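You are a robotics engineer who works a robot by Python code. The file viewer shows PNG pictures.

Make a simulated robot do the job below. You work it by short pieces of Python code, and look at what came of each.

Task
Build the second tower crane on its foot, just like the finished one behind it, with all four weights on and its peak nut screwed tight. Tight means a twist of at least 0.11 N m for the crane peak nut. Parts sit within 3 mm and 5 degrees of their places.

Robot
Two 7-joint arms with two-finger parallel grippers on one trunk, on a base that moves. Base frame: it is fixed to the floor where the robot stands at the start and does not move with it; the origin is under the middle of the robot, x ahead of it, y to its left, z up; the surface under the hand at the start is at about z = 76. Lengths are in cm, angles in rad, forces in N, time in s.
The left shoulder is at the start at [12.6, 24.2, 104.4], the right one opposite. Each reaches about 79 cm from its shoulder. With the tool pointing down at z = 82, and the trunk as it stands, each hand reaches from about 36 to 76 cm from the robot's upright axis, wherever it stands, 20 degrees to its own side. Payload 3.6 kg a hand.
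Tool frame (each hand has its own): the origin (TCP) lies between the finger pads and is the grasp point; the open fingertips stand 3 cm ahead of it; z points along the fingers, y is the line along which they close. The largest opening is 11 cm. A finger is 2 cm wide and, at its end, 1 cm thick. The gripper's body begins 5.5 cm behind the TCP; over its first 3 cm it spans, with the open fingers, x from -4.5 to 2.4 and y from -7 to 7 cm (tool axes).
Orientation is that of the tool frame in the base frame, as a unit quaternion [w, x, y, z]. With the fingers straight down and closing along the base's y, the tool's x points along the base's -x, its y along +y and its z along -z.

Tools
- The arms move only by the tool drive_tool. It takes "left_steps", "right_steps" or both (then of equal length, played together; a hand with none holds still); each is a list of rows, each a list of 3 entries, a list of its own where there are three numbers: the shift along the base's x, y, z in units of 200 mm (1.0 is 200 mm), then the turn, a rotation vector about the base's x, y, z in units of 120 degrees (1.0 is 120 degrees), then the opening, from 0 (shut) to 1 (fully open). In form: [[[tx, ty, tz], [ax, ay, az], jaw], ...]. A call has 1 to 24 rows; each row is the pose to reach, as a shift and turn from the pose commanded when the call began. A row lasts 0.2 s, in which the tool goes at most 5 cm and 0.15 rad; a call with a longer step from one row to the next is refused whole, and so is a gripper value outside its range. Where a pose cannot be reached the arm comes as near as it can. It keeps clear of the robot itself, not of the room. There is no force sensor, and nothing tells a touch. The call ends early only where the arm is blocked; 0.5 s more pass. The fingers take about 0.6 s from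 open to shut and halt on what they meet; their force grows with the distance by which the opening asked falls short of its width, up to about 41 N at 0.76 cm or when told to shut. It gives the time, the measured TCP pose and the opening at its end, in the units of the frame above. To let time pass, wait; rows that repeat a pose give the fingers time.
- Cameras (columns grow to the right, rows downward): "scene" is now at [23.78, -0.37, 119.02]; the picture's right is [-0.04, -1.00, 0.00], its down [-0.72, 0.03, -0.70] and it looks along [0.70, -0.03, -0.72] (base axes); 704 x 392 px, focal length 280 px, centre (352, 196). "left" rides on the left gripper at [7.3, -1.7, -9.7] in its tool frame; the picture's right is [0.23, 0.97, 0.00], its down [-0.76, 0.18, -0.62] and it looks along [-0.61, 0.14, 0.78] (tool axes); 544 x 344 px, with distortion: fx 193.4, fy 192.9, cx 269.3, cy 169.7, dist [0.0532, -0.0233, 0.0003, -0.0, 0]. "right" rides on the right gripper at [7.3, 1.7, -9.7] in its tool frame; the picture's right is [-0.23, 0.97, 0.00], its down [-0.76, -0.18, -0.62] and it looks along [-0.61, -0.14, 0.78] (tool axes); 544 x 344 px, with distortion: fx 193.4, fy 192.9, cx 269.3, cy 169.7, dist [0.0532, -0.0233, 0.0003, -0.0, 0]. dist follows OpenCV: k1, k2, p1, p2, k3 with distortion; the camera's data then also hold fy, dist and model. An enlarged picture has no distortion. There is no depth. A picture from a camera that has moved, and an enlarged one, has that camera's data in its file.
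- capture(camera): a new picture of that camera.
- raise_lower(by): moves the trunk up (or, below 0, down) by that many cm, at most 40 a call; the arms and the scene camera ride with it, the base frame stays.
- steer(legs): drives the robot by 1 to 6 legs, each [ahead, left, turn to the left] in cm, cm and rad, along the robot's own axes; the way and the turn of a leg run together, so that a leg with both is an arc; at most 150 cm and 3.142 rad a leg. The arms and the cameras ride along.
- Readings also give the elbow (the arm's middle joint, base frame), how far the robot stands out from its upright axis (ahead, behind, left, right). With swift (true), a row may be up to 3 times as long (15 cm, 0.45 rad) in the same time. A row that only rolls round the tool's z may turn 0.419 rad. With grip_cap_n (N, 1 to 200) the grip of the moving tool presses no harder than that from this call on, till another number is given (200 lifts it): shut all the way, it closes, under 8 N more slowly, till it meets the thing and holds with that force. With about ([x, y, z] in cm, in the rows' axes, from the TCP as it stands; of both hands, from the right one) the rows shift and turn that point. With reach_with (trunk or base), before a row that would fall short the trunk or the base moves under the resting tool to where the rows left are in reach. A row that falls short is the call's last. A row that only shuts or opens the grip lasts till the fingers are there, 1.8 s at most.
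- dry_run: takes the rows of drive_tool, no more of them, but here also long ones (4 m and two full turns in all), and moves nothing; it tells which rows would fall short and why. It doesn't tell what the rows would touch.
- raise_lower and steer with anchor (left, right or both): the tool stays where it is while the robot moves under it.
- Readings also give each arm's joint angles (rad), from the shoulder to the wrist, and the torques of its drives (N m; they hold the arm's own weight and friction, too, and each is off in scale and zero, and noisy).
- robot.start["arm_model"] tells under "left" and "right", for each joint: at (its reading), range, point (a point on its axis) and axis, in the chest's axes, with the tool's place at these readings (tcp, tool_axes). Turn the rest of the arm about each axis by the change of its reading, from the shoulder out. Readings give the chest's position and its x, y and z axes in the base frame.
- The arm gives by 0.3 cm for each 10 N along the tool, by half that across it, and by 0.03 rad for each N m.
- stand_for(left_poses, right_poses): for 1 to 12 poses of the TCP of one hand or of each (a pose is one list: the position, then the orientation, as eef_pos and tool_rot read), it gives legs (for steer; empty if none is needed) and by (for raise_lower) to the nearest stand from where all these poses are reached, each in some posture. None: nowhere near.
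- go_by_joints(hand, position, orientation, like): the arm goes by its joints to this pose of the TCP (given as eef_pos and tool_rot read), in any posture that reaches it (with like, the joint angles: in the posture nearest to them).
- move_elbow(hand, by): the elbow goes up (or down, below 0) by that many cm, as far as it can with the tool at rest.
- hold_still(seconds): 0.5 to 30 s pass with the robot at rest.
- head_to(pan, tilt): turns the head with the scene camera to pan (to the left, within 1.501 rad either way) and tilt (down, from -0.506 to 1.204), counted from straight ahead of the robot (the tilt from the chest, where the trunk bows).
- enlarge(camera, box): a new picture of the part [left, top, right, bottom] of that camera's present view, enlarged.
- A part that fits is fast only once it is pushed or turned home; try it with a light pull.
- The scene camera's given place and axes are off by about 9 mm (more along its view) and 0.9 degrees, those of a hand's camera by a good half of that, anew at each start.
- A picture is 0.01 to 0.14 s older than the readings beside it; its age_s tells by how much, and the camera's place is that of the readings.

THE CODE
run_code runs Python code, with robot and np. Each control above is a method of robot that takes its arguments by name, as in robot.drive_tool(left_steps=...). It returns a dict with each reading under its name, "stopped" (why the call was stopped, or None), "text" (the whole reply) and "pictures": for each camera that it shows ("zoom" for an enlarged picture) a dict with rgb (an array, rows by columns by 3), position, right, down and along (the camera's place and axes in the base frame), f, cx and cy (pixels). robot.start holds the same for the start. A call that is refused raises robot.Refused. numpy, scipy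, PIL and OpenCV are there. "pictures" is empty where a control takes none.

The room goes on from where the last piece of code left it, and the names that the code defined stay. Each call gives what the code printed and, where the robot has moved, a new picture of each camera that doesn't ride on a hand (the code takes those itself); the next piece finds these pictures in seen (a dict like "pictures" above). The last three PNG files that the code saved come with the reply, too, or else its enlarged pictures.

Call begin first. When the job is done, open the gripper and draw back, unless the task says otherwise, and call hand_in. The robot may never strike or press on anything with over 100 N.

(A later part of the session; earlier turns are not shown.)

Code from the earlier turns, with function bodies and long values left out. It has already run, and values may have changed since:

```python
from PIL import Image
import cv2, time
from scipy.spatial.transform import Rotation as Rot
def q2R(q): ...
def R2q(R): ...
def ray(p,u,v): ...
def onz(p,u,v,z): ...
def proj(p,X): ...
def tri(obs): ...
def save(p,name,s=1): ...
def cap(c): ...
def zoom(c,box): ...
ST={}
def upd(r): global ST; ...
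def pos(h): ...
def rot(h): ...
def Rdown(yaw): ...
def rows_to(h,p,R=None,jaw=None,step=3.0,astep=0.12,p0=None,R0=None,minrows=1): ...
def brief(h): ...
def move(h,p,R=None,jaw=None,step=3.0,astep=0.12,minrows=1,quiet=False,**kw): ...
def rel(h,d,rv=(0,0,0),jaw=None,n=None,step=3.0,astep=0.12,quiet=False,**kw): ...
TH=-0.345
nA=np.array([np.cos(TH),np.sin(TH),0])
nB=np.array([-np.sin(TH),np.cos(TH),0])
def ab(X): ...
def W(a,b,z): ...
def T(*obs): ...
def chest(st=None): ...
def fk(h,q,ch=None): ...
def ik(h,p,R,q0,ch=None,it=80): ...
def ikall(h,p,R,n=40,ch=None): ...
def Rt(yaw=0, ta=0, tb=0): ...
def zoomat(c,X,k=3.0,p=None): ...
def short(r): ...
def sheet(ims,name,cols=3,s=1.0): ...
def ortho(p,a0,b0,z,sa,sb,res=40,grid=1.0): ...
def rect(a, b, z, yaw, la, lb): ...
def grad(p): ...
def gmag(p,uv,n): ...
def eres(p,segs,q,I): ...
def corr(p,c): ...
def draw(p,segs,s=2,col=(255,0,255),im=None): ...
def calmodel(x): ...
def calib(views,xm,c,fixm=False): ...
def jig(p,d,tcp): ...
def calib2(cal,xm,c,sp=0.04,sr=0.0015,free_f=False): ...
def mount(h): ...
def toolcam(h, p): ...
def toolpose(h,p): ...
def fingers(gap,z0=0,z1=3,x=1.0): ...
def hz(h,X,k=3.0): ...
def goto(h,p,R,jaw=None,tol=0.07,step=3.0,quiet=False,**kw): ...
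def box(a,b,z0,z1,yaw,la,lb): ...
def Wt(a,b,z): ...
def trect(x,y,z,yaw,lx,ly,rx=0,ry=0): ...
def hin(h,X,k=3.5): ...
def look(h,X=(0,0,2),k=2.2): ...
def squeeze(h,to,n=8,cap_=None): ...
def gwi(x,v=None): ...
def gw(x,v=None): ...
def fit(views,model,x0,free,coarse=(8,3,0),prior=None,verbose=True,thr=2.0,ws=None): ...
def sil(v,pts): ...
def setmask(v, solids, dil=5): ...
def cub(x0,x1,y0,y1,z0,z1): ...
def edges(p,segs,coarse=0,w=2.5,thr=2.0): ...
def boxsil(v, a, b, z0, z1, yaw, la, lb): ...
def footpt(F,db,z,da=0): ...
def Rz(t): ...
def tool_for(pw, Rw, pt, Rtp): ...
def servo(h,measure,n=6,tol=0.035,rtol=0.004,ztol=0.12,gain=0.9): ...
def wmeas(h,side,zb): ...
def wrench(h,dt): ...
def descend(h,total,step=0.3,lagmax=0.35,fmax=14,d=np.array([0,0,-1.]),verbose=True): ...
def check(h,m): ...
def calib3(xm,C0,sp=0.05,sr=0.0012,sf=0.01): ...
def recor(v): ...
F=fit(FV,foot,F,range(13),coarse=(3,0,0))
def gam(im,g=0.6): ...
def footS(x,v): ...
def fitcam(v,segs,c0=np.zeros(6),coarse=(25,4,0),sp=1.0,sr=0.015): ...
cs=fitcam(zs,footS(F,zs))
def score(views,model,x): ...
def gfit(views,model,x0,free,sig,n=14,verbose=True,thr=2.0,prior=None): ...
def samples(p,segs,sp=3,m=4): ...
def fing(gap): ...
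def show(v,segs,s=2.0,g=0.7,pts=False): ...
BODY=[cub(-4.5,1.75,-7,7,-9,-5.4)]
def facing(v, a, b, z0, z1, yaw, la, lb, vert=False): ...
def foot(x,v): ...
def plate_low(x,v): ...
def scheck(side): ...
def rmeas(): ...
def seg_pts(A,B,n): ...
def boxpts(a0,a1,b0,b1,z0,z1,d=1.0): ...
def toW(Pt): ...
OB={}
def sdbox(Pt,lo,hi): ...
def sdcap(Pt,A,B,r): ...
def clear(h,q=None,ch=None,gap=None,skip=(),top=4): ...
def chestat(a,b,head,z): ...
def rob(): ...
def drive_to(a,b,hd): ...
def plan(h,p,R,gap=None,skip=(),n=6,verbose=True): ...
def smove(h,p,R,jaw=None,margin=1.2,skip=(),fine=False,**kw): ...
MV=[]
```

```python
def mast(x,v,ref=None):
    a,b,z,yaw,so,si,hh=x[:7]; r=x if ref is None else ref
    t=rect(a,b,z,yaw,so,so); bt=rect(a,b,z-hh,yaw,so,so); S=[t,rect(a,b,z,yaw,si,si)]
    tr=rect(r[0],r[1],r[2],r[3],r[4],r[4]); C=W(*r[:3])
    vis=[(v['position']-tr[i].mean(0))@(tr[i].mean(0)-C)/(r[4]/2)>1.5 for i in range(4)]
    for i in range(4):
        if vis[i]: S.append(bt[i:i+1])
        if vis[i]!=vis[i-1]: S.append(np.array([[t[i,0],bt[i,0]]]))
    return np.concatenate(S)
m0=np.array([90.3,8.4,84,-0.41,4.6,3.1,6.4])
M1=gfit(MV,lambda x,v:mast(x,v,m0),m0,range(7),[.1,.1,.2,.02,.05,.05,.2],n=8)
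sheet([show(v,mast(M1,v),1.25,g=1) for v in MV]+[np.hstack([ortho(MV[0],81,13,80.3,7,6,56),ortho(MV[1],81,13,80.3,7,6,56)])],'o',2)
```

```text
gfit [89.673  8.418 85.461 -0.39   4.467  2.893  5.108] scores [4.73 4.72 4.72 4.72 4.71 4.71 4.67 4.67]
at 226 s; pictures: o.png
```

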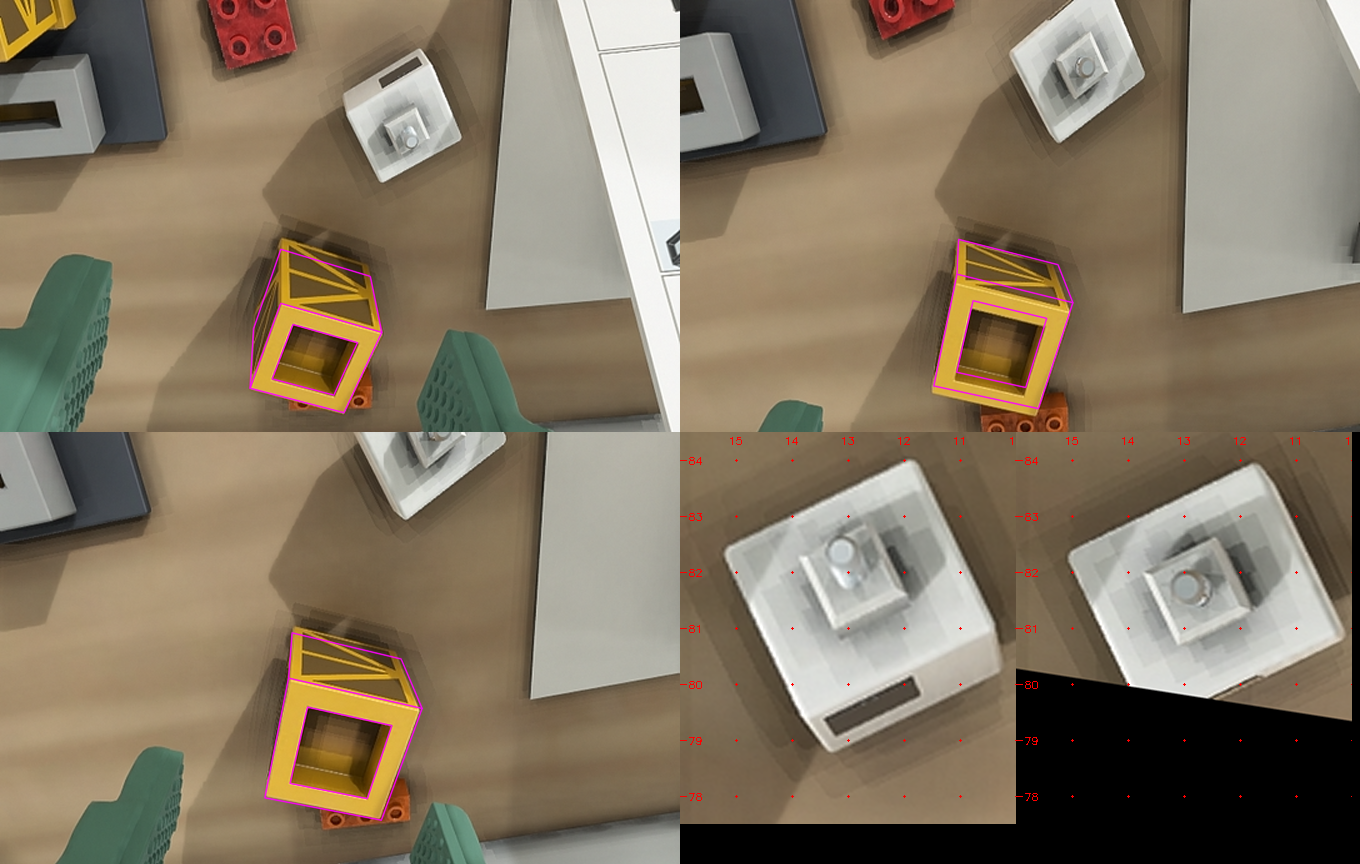

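```python
def Tv(*obs,s=1.25):
    X,e=tri([(v,u/s,w/s) for v,u,w in obs]); return ab(X),np.round(e,1)
for c in zip([(282,303),(381,333),(346,413),(251,387),(281,239),(368,267)],[(274,283),(390,310),(355,415),(253,391),(278,240),(374,264)],[(289,247),(420,277),(381,386),(267,364),(294,197),(397,221)]):
    print(Tv(*[(MV[i],*c[i]) for i in range(3)]))
for v in MV: print(ab(v['position']),ab(v['wide']['position']))
```

```text
(array([87.17,  7.11, 84.67]), array([2.1, 3.5, 2.9]))
(array([88.87, 11.34, 84.77]), array([0.8, 2.2, 2.6]))
(array([93.31,  9.65, 84.44]), array([2.4, 3.1, 2.6]))
(array([91.51,  5.38, 84.42]), array([1.3, 1.8, 1.8]))
(array([87.23,  7.13, 78.15]), array([0.7, 1.5, 1.1]))
(array([88.84, 11.36, 78.57]), array([0.5, 1.4, 1.4]))
[ 72.16   8.4  111.98] [ 72.54   8.22 111.82]
[ 80.08   8.71 110.02] [ 80.45   8.5  109.86]
[ 81.03   8.8  102.7 ] [ 81.39   8.58 102.54]
at 226 s; pictures: none, as the robot has not moved
```

```python
m0=np.array([90.2,8.37,84.55,-0.385,4.6,3.05,6.4])
M1=fit(MV,lambda x,v:mast(x,v,m0),m0,range(7),coarse=(0,0,0),ws=(3,2,2))
for v in MV: fit([v],lambda x,v:mast(x,v,m0),M1,[0,1,3],coarse=(2,0))
sheet([show(v,mast(M1,v),1.5,g=1)[200:520,250:650] for v in MV],'o',3)
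```

```text
fit [89.7    8.414 85.413 -0.39   4.464  2.9    6.169] n 596 med 0.56
fit [89.744  8.432 85.413 -0.388  4.464  2.9    6.169] n 210 med 0.44
fit [89.984  8.294 85.413 -0.389  4.464  2.9    6.169] n 228 med 0.58
fit [89.677  8.413 85.413 -0.393  4.464  2.9    6.169] n 266 med 0.5
at 226 s; pictures: o.png
```

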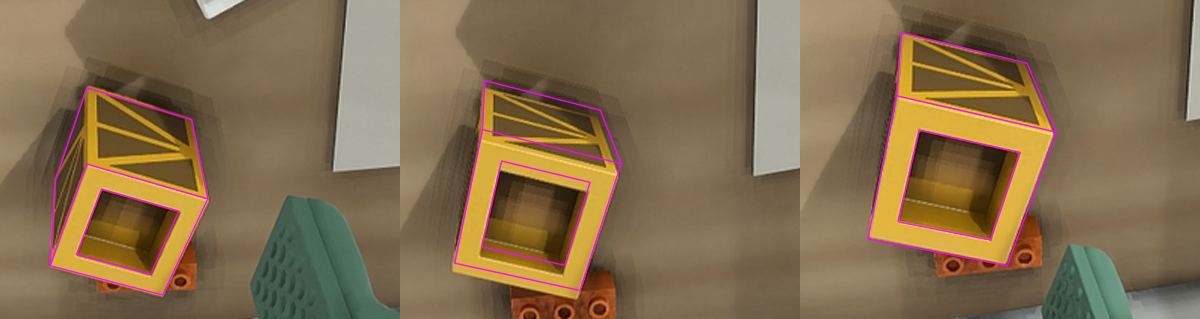

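```python
M1=fit(MV[1:],lambda x,v:mast(x,v,m0),m0,[0,1,3,4,5,6],coarse=(2,1,0))
smove('left',W(M1[0],M1[1],89),Rt(M1[3]),fine=True,step=1.5)
v=hz('left',W(M1[0],M1[1],83),3); m=fit([v],lambda x,v:mast(x,v,m0),M1,[0,1,2,3],coarse=(4,1,0)); a1=show(v,mast(m,v),1.25,g=1)
smove('left',W(M1[0],M1[1],84.0),Rt(M1[3]),fine=True,step=1.2)
squeeze('left',5.1,4); v2=look('left')
sheet([a1,cv2.resize(v2['rgb'],None,fx=1.25,fy=1.25)],'o',2)
```

```text
fit [90.116  8.379 84.55  -0.392  4.63   3.029  5.692] n 386 med 0.28
left [90.15  8.43 88.98] [(2.4, 'backwall', ''), (2.8, 'card1', 'body')] [] 
fit [90.36   8.359 84.545 -0.398  4.63   3.029  5.692] n 400 med 0.16
left [90.09  8.39 83.95] [(2.2, 'card1', 'fore'), (2.5, 'backwall', '')] [] 
left pos [ 87.62 -22.62  83.92] z [-0.001 -0.004 -1.   ] y [ 0.674  0.739 -0.004] gap 5.06 t 230.5 stop None
at 230 s; pictures: scene, o.png
```

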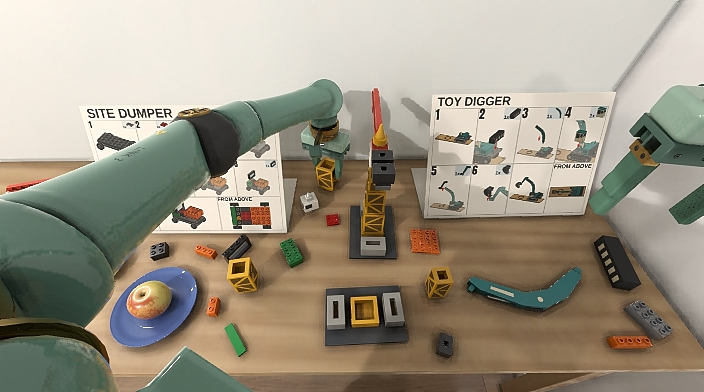

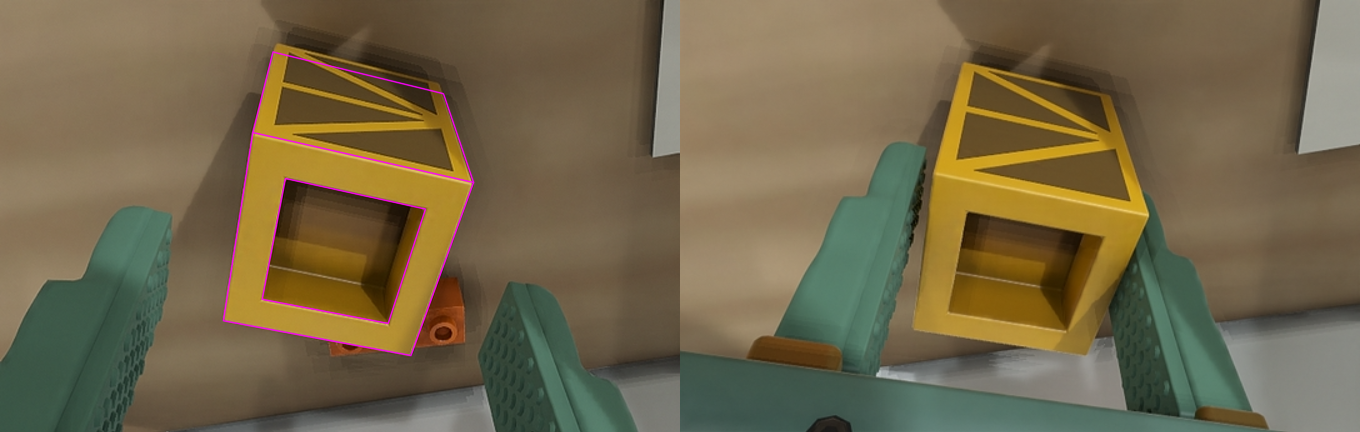

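```python
squeeze('left',4.15,6); zg1=pos('left')[2]
assert 4.4<ST['left_finger_gap']<4.8
smove('left',W(90,8,87),Rt(M1[3]),step=1)
smove('left',W(89,7.5,96),Rt(M1[3]),step=2)
smove('left',W(80,7.5,102),Rt(-0.3))
smove('left',W(70,9,104),Rt(0))
vi=hin('left',[0,0,2],3)
def masti(x,v=None):
    # x,y,ztop,yaw,rx,ry,outer,inner,height in the tool frame
    t=trect(x[0],x[1],x[2],x[3],x[6],x[6],x[4],x[5]); s=trect(x[0],x[1],x[2],x[3],x[7],x[7],x[4],x[5])
    n=Rot.from_euler('zyx',[x[3],x[5],x[4]]).as_matrix()[:,2]; b=t+n*x[8]
    return np.concatenate([t,s,b[3:4],[[t[0,0],b[0,0]],[t[3,0],b[3,0]]]])
IM=gfit([vi],masti,[-0.25,-0.03,-0.6,0,0,0,4.6,3.03,6.4],[0,1,2,3,7,8],[.05,.03,.05,.005,.02,.1],n=6)
Image.fromarray(show(vi,masti(IM),2,g=1)).save('o.png')
```

```text
left pos [ 87.67 -22.74  84.22] z [-0.001 -0.004 -1.   ] y [ 0.67   0.742 -0.004] gap 4.64 t 232.4 stop None
left [90.03  8.12 86.83] [(2.6, 'backwall', ''), (2.8, 'card1', 'wrist')] [] 
left [89.06  7.44 95.89] [(2.7, 'model', 'body'), (2.9, 'card1', 'body')] [] 
left [ 79.87   7.5  101.98] [(4.5, 'model', 'body'), (7.4, 'card1', 'f1')] [] 
left [ 69.88   8.89 104.16] [(5.9, 'model', 'body'), (15.3, 'card1', 'f1')] [] 
gfit [-0.147 -0.067 -0.258 -0.006  3.05   6.427] scores [4.65 4.65 4.64 2.6  2.49 2.48]
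at 237 s; pictures: scene, o.png
```

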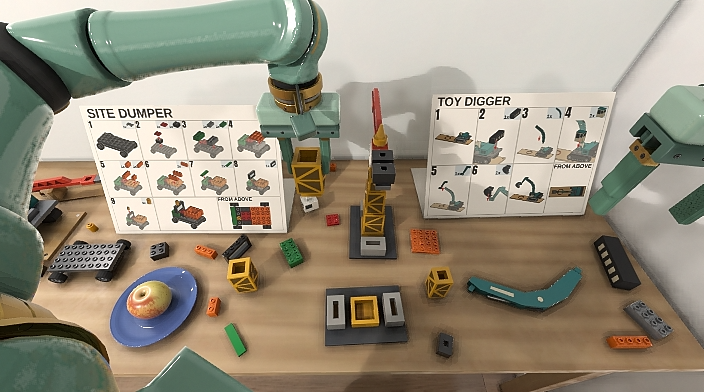

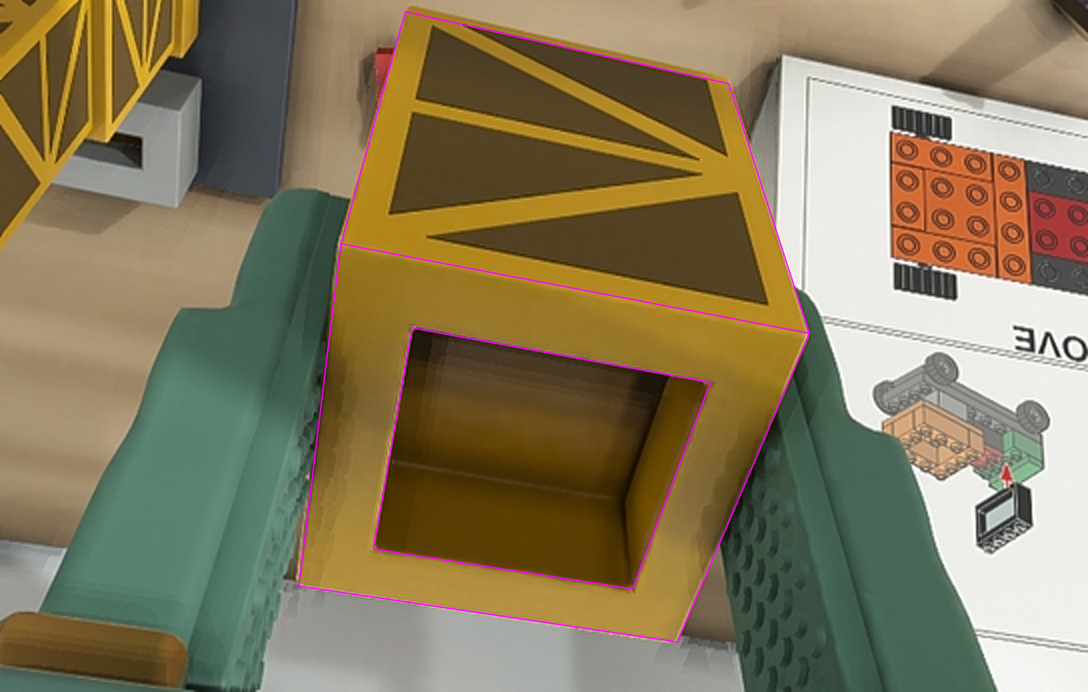

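```python
drive_to(3,2,-0.45); drive_to(3,2,0.0)
upd(robot.head_to(pan=0.0,tilt=0.8))
print(ab(pos('left')),ab(pos('right')))
smove('right',W(46,-22,108),Rt(0.3))
smove('left',W(50,8,100),Rt(-np.pi/2))
smove('left',W(54,-4,96),Rt(-np.pi/2+0.06))
def held(h): 
    x=IM; return [cub(x[0]-x[6]/2,x[0]+x[6]/2,x[1]-x[6]/2,x[1]+x[6]/2,x[2],x[2]+x[8]+0.4),cub(x[0]-1.9,x[0]+1.9,x[1]-1.9,x[1]+1.9,x[2],x[2]+x[8]+2.2)]
def base2(x,v):
    a,b,yaw,z0=x[:4]; z1=z0+2.0
    return np.concatenate([rect(a,b,z1,yaw,F[8],F[8]),rect(a,b,z1,yaw,F[9],F[9])]+[gw(list(ab(footpt(x,s*5.6,z0+2.8)))+[yaw]) for s in(1,-1)])
v=hz('left',footpt(F,2,79),3); setmask(v,BODY+fing(4.6)+held('left'),3)
f=gfit([v],base2,F,[0,1,2,3],[.15,.15,.005,.1],n=8)
Image.fromarray(show(v,base2(f,v),2,pts=True)).save('o.png')
```

```text
robot [ 3.14   1.66  -0.453] None [] []
robot [3.14  2.    0.007] None [] []
[ 46.81  28.46 104.15] [ 49.2  -13.3  113.06]
right [ 46.01 -22.07 108.15] [(9.1, 'rightwall', ''), (19.5, 'model', 'body')] [] 
left [49.87  8.07 99.91] [(9.5, 'model', 'body'), (25.6, 'apple', 'upper')] [] 
left [53.89 -3.99 95.97] [(3.4, 'model', 'body'), (27.2, 'apple', 'upper')] [] 
gfit [54.31  -1.059  0.06  76.759] scores [7.75 7.73 7.72 7.72 7.72 7.72 7.72 4.45]
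at 250 s; pictures: scene, o.png
```

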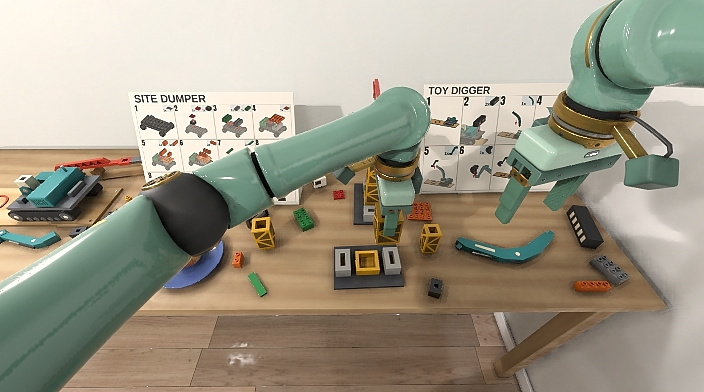

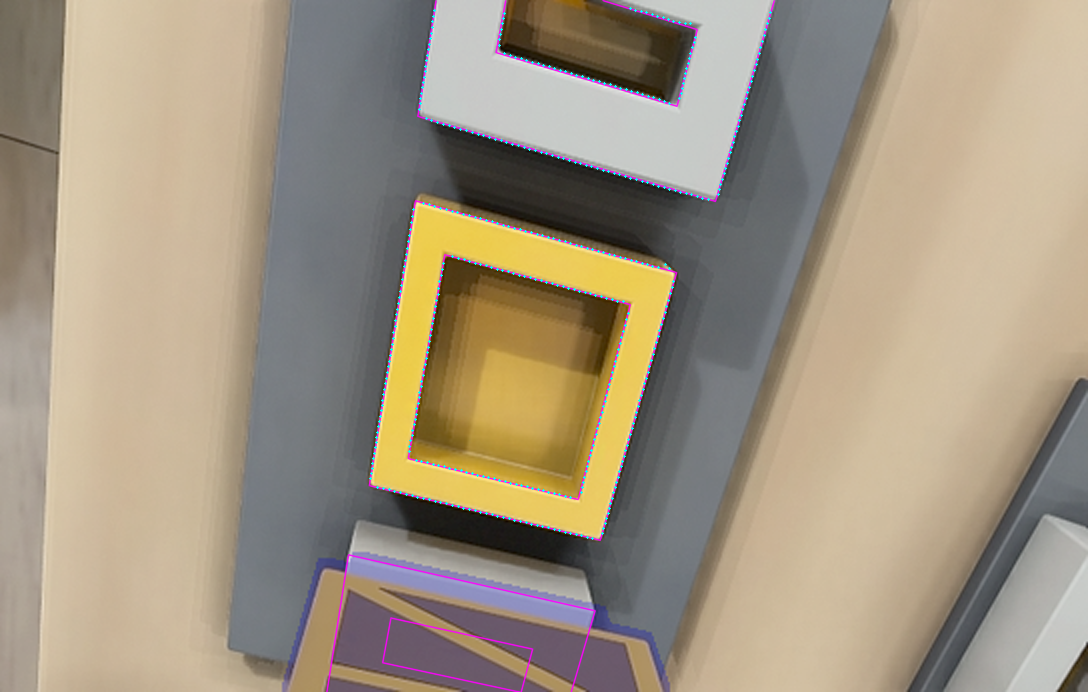

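```python
F[:4]=f[:4]; F[4]=F[3]+2; F[5]=F[3]+1.52
IM[8]=6.7
def mmeas(zb):
    def m():
        v=hz('left',footpt(F,3.0,79),3); setmask(v,BODY+fing(4.6)+held('left'),3)
        f=gfit([v],base2,F,[0,1,2,3],[.05,.05,.003,.05],n=3,verbose=False); v['f_']=f; print('  foot',np.round(f[:4],3),end='')
        x=IM; return v,footpt(f,0,zb+f[3]-F[3]),Rt(f[2]-np.pi/2),np.array([x[0],x[1],x[2]+x[8]]),Rz(x[3])
    return m
p1,R1=tool_for(footpt(F,0,81.6),Rt(F[2]-np.pi/2),np.array([IM[0],IM[1],IM[2]+IM[8]]),Rz(IM[3]))
smove('left',p1+[0,0,3],R1); smove('left',p1,R1,step=1)
v,e,rv=servo('left',mmeas(81.6),n=4,tol=0.05,rtol=0.006)
def scam(X,segs,k=6,coarse=(25,4,0),c0=None):
    sc=cap('scene'); zs=zoomat('scene',X,k,corr(sc,cs)); c=fitcam(zs,segs,cs if c0 is None else c0,coarse=coarse); return corr(zs,c)
def footvis():
    S=[rect(F[0],F[1],F[3],F[2],F[6],F[7])[[0,1,2]],rect(F[0],F[1],F[4],F[2],F[8],F[8])[1:2],rect(F[0],F[1],F[3],F[2],F[8],F[8])[1:2]]
    return np.concatenate(S+[gw(list(ab(footpt(F,s*5.6,F[3]+2.8)))+[F[2]]) for s in(1,-1)])
zc=scam(footpt(F,0,80),footvis())
im=draw(zc,footvis(),2.5); im=draw(zc,np.concatenate([box(F[0],F[1],81.6,88.3,F[2],4.6,4.6),box(F[0],F[1],79.8,81.6,F[2],3.7,3.7)]),2.5,(0,255,255),im)
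Image.fromarray(im[0:980,400:1400]).save('a.png')
Image.fromarray(show(v,base2(v['f_'],v),1.5,pts=True)).save('o.png')
```

```text
left [54.4  -0.9  91.12] [(2.8, 'model', 'body'), (23.9, 'apple', 'upper')] [] 
left [54.41 -0.96 88.03] [(3.0, 'model', 'body'), (23.1, 'apple', 'upper')] [] 
  foot [54.302 -1.095  0.06  76.784] err [-0.    0.16  0.  ] rot [ 0.0062 -0.0025 -0.0019]
  foot [54.321 -1.042  0.063 76.735] err [-0.06  0.04  0.04] rot [-0.0039 -0.0002 -0.0004]
  foot [54.326 -1.054  0.062 76.689] err [-0.05  0.04 -0.01] rot [-0.0038  0.0001 -0.0008]
  foot [54.376 -1.044  0.061 76.582] err [ 0.07 -0.01 -0.06] rot [ 0.0055 -0.0027  0.0089]
cam [-0.1107 -0.2706 -0.0939  0.0071 -0.0093 -0.0056] 782 0.25
at 254 s; pictures: scene, a.png, o.png
```

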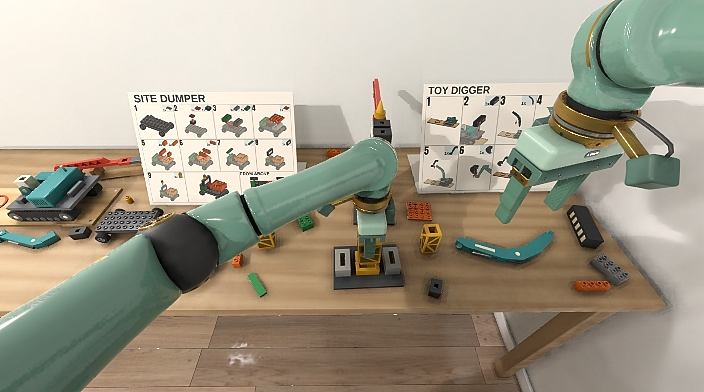

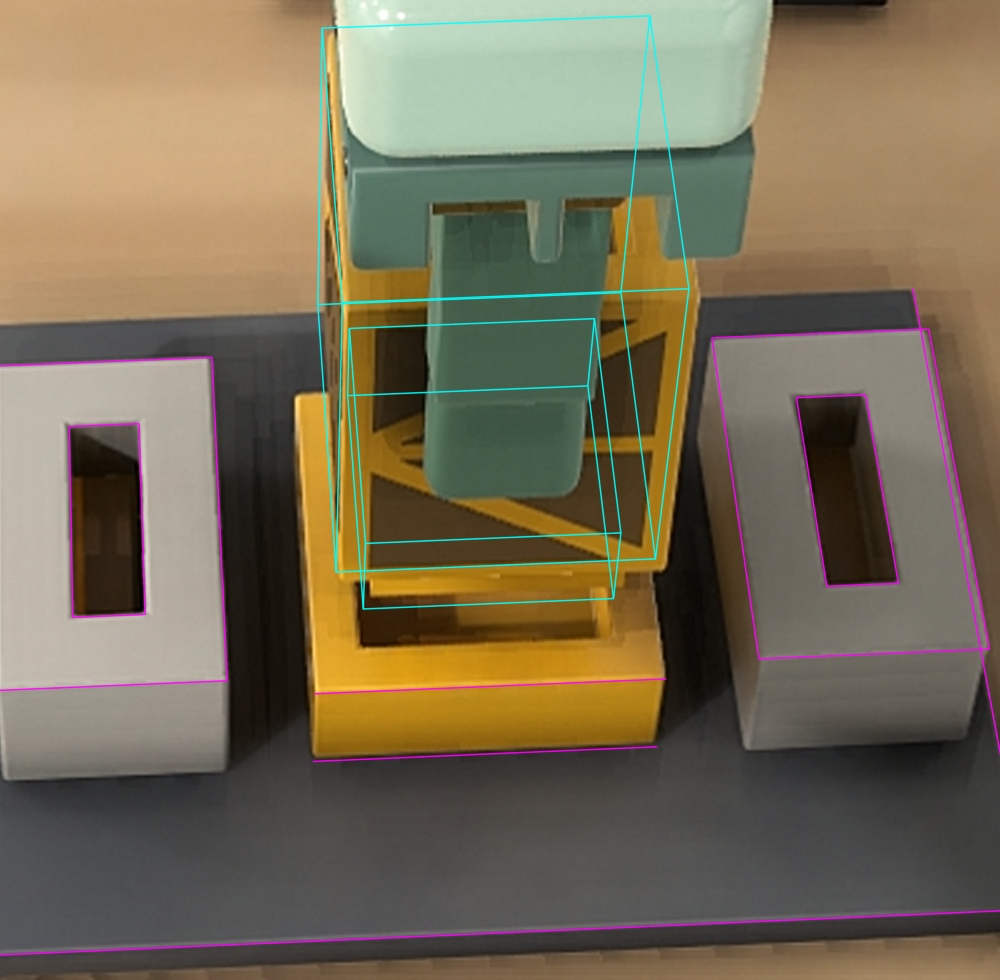

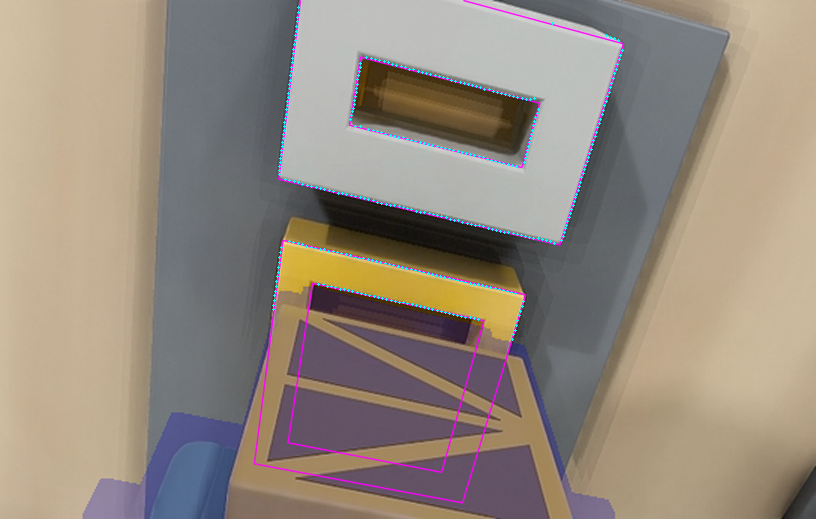

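```python
rel('left',W(0.04,0.09,-0.5),[0.003,-0.001,0.005],n=2)
descend('left',2.7,0.3,lagmax=0.4)
zc=scam(footpt(F,0,80),footvis(),coarse=(8,3,0))
im=draw(zc,np.concatenate([box(F[0],F[1],F[4],F[4]+7,F[2],4.6,4.6)]),2.5,(0,255,255))
Image.fromarray(im[0:980,400:1400]).save('a.png')
```

```text
left pos [ 50.87 -18.99  87.52] z [-0.003 -0.002 -1.   ] y [ 0.958 -0.285 -0.002] gap 4.64 t 254.5 stop None
cmd 0.30 lag 0.04 pos [54.33 -0.71 87.26] side [ 0.04 -0.04] F [0. 0. 0.] gap 4.64
cmd 0.60 lag 0.13 pos [54.38 -0.74 87.05] side [ 0.08 -0.08] F [ 2. -3. -1.] gap 4.64
cmd 0.90 lag 0.06 pos [54.32 -0.67 86.68] side [ 0.02 -0.  ] F [-1. -1. -0.] gap 4.64
cmd 1.20 lag 0.07 pos [54.4  -0.7  86.39] side [ 0.11 -0.04] F [ 2. -2.  0.] gap 4.64
cmd 1.50 lag -0.01 pos [54.3  -0.7  86.01] side [ 0.   -0.03] F [-1. -2. -0.] gap 4.64
cmd 1.80 lag 0.09 pos [54.15 -0.8  85.81] side [-0.14 -0.14] F [-1. -1.  0.] gap 4.64
cmd 2.10 lag -0.03 pos [54.36 -0.71 85.39] side [ 0.07 -0.04] F [ 1. -2. -0.] gap 4.64
cmd 2.40 lag 0.26 pos [54.37 -0.73 85.38] side [ 0.08 -0.07] F [ 1. -2. -6.] gap 4.64
cmd 2.70 lag 0.56 pos [54.37 -0.75 85.38] side [ 0.07 -0.08] F [ -0.  -4. -13.] gap 4.64
cam [-0.0657 -0.2685 -0.0811  0.007  -0.0098 -0.0055] 767 0.3
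at 260 s; pictures: scene, a.png
```

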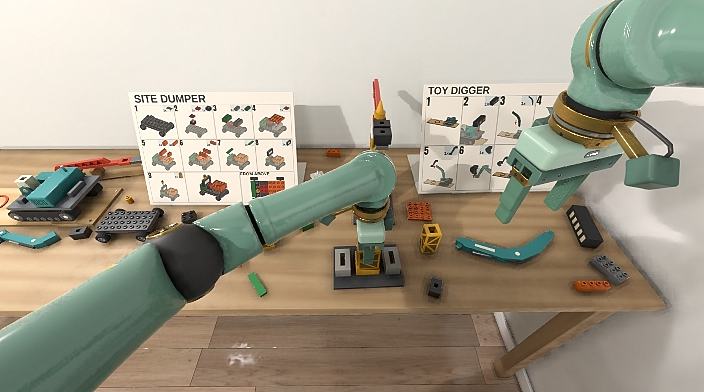

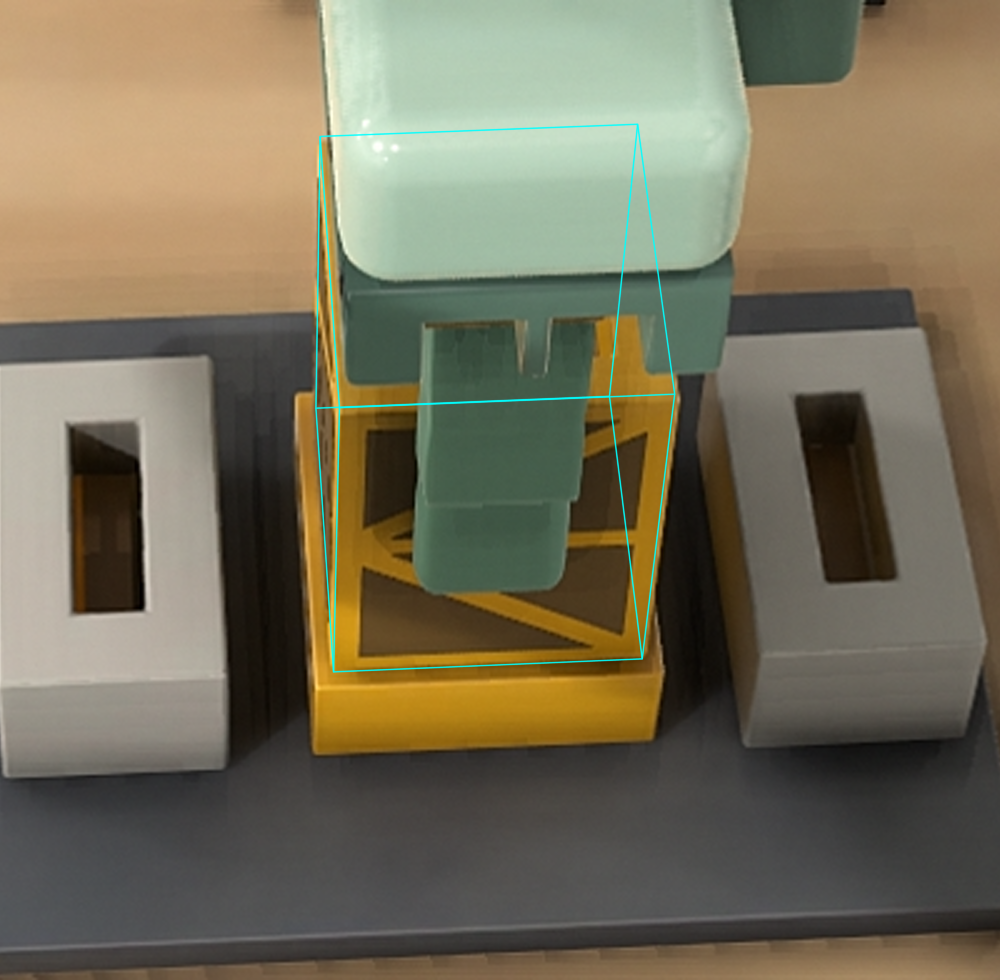

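```python
descend('left',0.25,0.25)
descend('left',1.3,0.26,lagmax=9,fmax=99,d=np.array([0,0,1.]))
```

```text
cmd 0.25 lag 0.25 pos [54.37 -0.75 85.38] side [0. 0.] F [0. 0. 0.] gap 4.64
cmd 0.26 lag 0.26 pos [54.37 -0.75 85.38] side [0. 0.] F [0. 0. 0.] gap 4.64
cmd 0.52 lag 0.52 pos [54.36 -0.75 85.38] side [-0.01 -0.  ] F [-2.  2.  5.] gap 4.64
cmd 0.78 lag 0.78 pos [54.36 -0.75 85.38] side [-0.01 -0.  ] F [-3.  3.  9.] gap 4.64
cmd 1.04 lag 0.87 pos [54.34 -0.71 85.55] side [-0.02  0.03] F [-1.  4. 12.] gap 4.64
cmd 1.30 lag 0.80 pos [54.55 -0.65 85.88] side [0.19 0.1 ] F [ 1.  2. 11.] gap 4.64
at 264 s; pictures: scene
```

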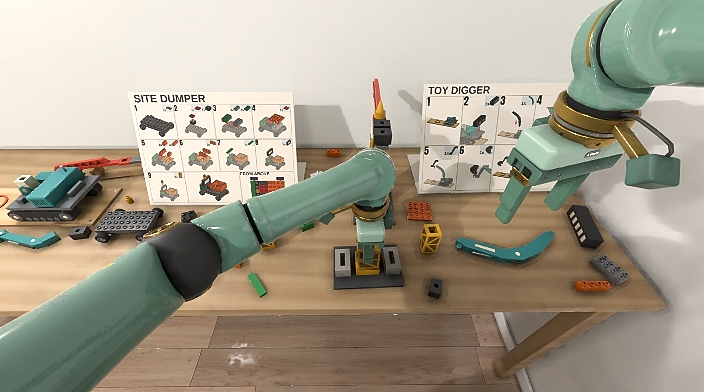

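```python
zs=zoomat('scene',footpt(F,0,80),6,corr(cap('scene'),cs))
a1=cv2.resize(zs['rgb'],None,fx=2,fy=2,interpolation=cv2.INTER_CUBIC)[300:784,200:1200]
descend('left',1.0,0.25,lagmax=0.45)
zs=zoomat('scene',footpt(F,0,80),6,corr(cap('scene'),cs))
a2=cv2.resize(zs['rgb'],None,fx=2,fy=2,interpolation=cv2.INTER_CUBIC)[300:784,200:1200]
sheet([a1,a2],'o',1)
```

```text
cmd 0.25 lag 0.00 pos [54.49 -0.69 85.63] side [-0.06 -0.04] F [0. 0. 0.] gap 4.64
cmd 0.50 lag 0.19 pos [54.37 -0.66 85.57] side [-0.19 -0.01] F [-1. -1. -3.] gap 4.64
cmd 0.75 lag 0.43 pos [54.35 -0.67 85.56] side [-0.21 -0.02] F [-3.  1. -9.] gap 4.64
cmd 1.00 lag 0.68 pos [54.36 -0.67 85.56] side [-0.19 -0.03] F [  1.  -3. -12.] gap 4.64
at 266 s; pictures: scene, o.png
```

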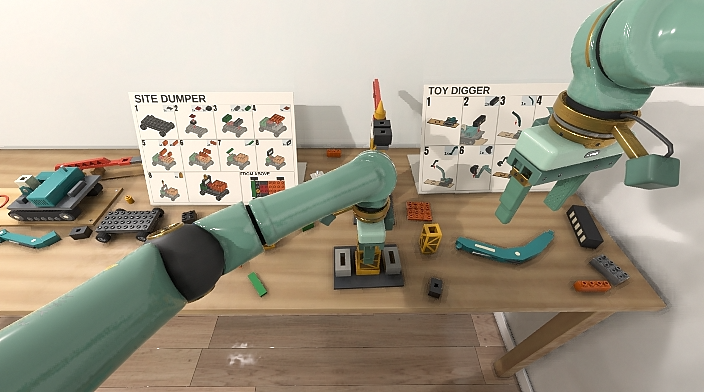

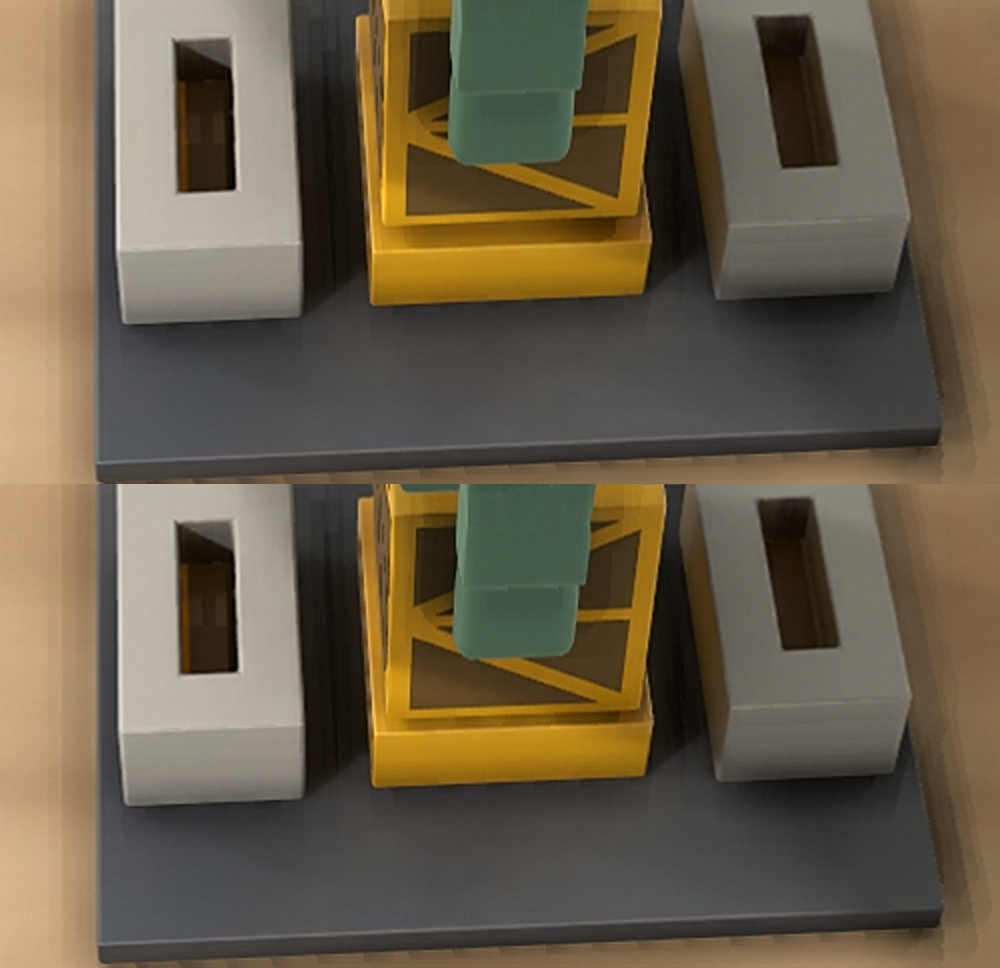

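```python
rel('left',[0,0,0.6],n=2)
squeeze('left',6.6,4)
rel('left',[0,0,9],step=2)
v=hz('left',footpt(F,0,85),3.2)
m0=np.array([F[0],F[1],F[4]+7,F[2],4.6,3.05,7.0]); T1=fit([v],lambda x,v:mast(x,v,m0),m0,[0,1,2,3],coarse=(4,1,0))
a1=show(v,mast(T1,v),1.25,g=1)
smove('left',W(48,20,100),Rt(-0.6))
smove('right',W(44,-12,100),Rt(0.5,0.5,0.3))
smove('right',W(44,-9,90),Rt(0.6,0.7,0.45))
v=hz('right',footpt(F,0,80),5); print(ab(v['position']))
v3=hz('right',W(74,-4,81),6)
sheet([a1,cv2.resize(v['rgb'][::-1,::-1],None,fx=1.25,fy=1.25),cv2.resize(v3['rgb'][::-1,::-1],None,fx=1.25,fy=1.25),cv2.resize(v['wide']['rgb'][::-1,::-1],None,fx=1.25,fy=1.25)],'o',2)
```

```text
left pos [ 50.88 -18.96  85.52] z [-0.005 -0.004 -1.   ] y [ 0.958 -0.287 -0.004] gap 4.64 t 267.1 stop None
left pos [ 50.86 -18.99  85.54] z [-0.002 -0.004 -1.   ] y [ 0.959 -0.284 -0.001] gap 6.54 t 268.7 stop None
left pos [ 51.   -18.9   94.55] z [ 0.001 -0.004 -1.   ] y [ 0.959 -0.284  0.002] gap 6.54 t 270.1 stop None
fit [54.378 -0.863 86.01   0.063  4.6    3.05   7.   ] n 364 med 0.35
left [48.   19.89 99.93] [(18.0, 'apple', 'f1'), (21.1, 'model', 'body')] [] 
right [ 44.05 -11.91  99.9 ] [(8.7, 'rightwall', ''), (17.6, 'model', 'f2')] [] 
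right [43.88 -8.92 89.96] [(9.8, 'rightwall', ''), (18.9, 'model', 'body')] [] 
[ 33.16 -16.17  91.68]
at 276 s; pictures: scene, o.png
```

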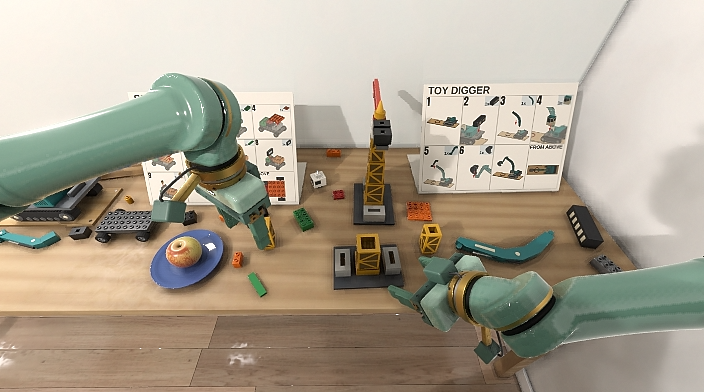

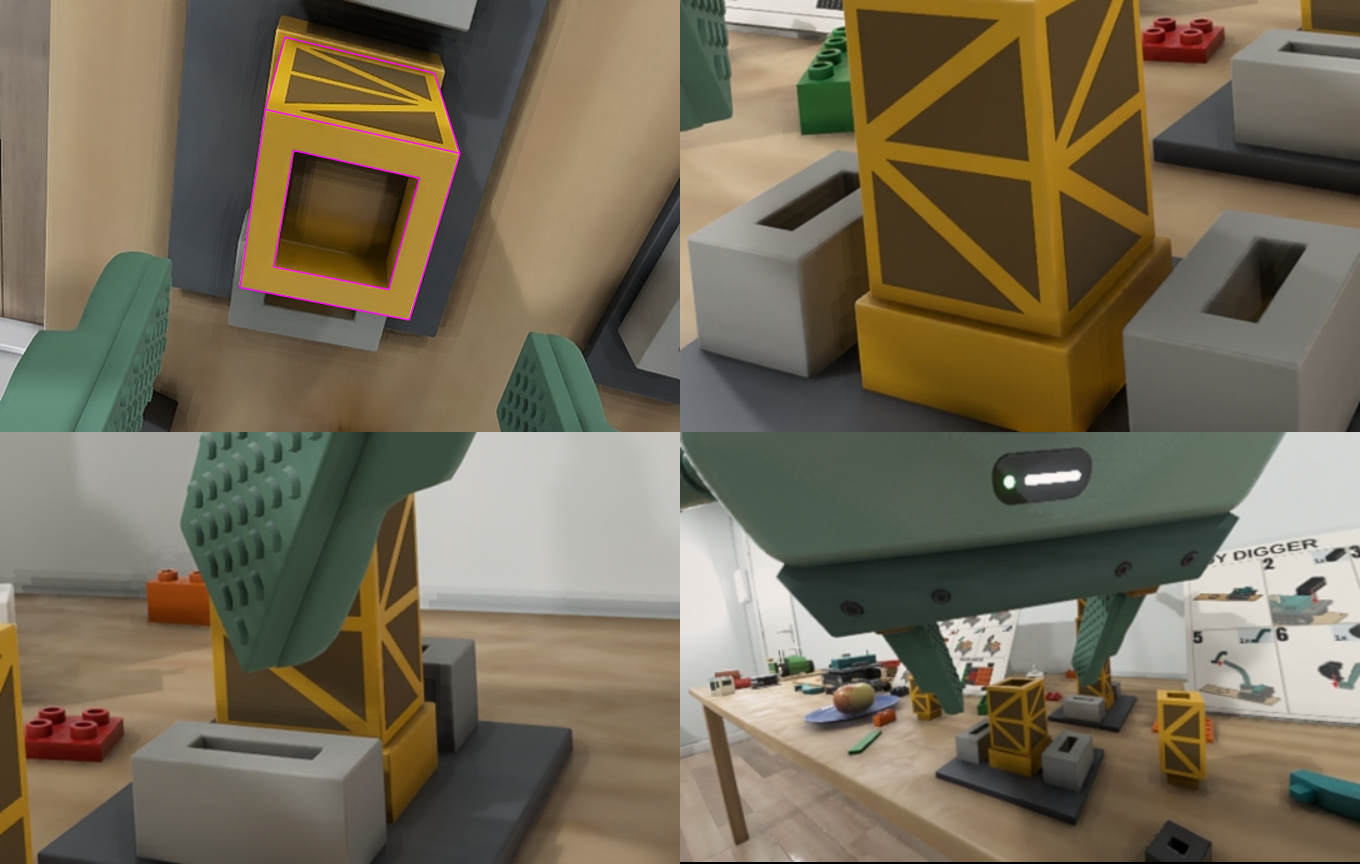

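```python
def Raim(az,el,roll=0):
    # fingers point to azimuth az (from +a toward +b), el below the horizontal; camera underneath
    return Rz(az)@Rot.from_rotvec(-nB*(np.pi/2-el)).as_matrix()@Rdown(TH)@Rz(roll)
smove('right',W(42,-14,88),Raim(0.65,0.55),jaw=1.0)
smove('right',W(42,-14,84.5),Raim(0.65,0.5),jaw=1.0)
v=hz('right',footpt(F,0,79),8); print(ab(v['position']))
v3=hz('right',W(74,-4,83),7)
sheet([cv2.resize(w['rgb'][::-1,::-1],None,fx=1.6,fy=1.6,interpolation=cv2.INTER_CUBIC) for w in(v,v3)],'o',1)
```

```text
right [ 41.93 -14.01  87.97] [(4.9, 'rightwall', ''), (23.4, 'model', 'f2')] [] 
right [ 41.91 -14.05  84.6 ] [(5.8, 'rightwall', ''), (25.4, 'model', 'f2')] [] 
[ 31.01 -20.69  82.81]
at 278 s; pictures: scene, o.png
```

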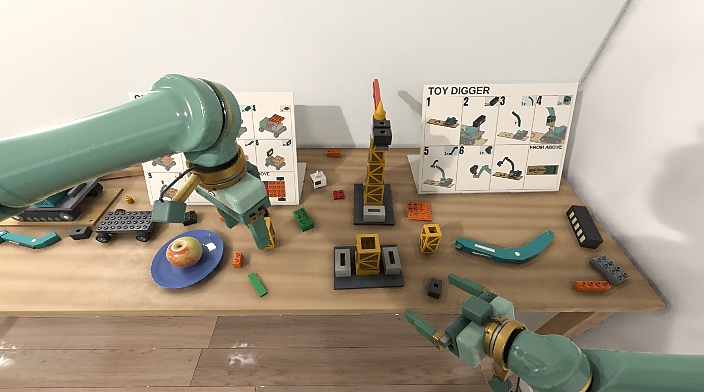

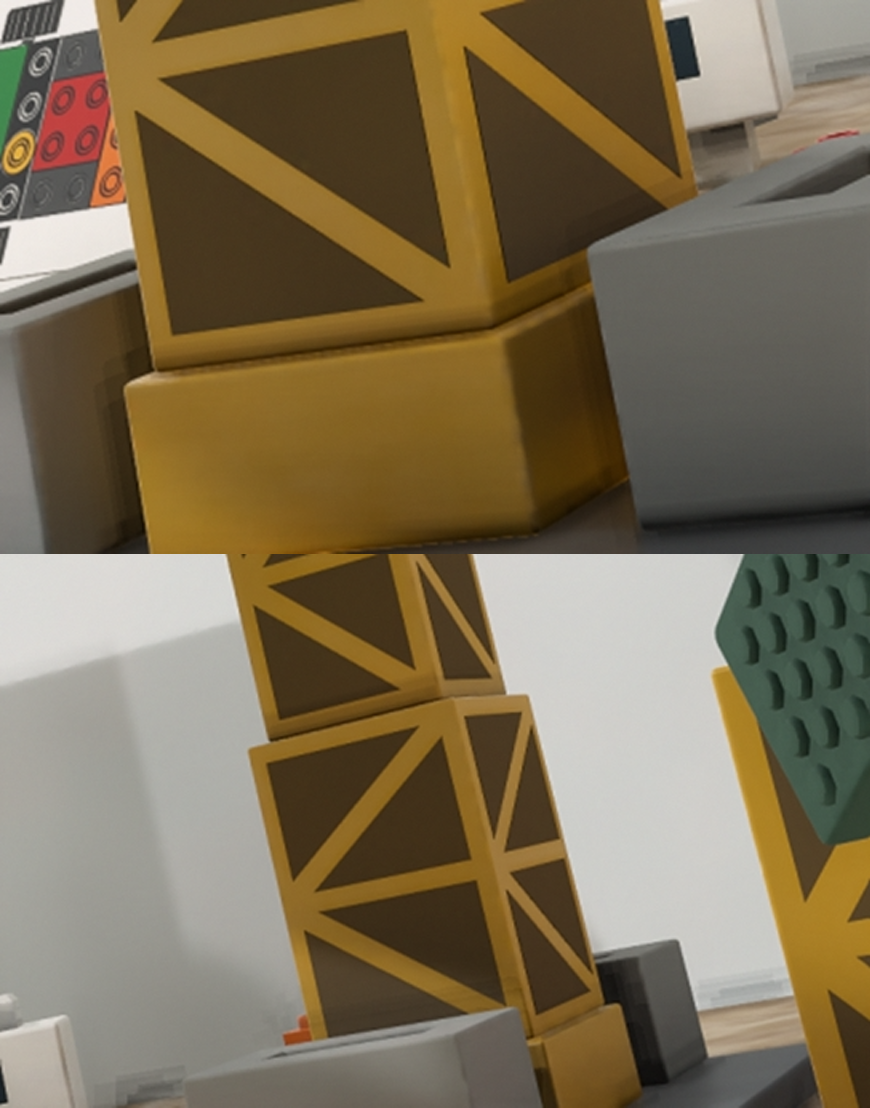

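```python
smove('right',W(44,-14,98),Rt(0.4,0.3,0.2))
smove('right',W(54,-17,98),Rt(0.2),jaw=0.55)
SV=[hz('right',W(58,-16.5,83),3.5)]
smove('right',W(60,-17,93),Rt(0.2)); SV.append(hz('right',W(58,-16.5,83),3))
smove('left',W(55,24,98),Rt(-0.3),jaw=0.58); AV=[hz('left',W(59,24,83),3.5)]
smove('left',W(61,24,93),Rt(-0.3)); AV.append(hz('left',W(59,24,83),3))
sheet([ortho(AV[0],59,24,84.5,9,9,50),ortho(AV[1],59,24,84.5,9,9,50),ortho(SV[0],58.5,-16.5,84.3,9,9,50),ortho(SV[1],58.5,-16.5,84.3,9,9,50)],'o',2)
```

```text
right [ 44.15 -13.9   97.94] [(9.2, 'rightwall', ''), (19.0, 'model', 'body')] [] 
right [ 54.08 -16.95  98.  ] [(8.0, 'model', 'body'), (15.3, 'rightwall', '')] [] 
right [ 59.95 -17.14  93.19] [(4.6, 'model', 'body'), (19.1, 'rightwall', '')] [] 
left [54.78 23.89 98.  ] [(13.7, 'apple', 'f1'), (19.7, 'model', 'body')] [] 
left [61.12 24.1  93.21] [(10.0, 'apple', 'f1'), (15.4, 'card1', 'f1')] []
at 285 s; pictures: scene, o.png
```

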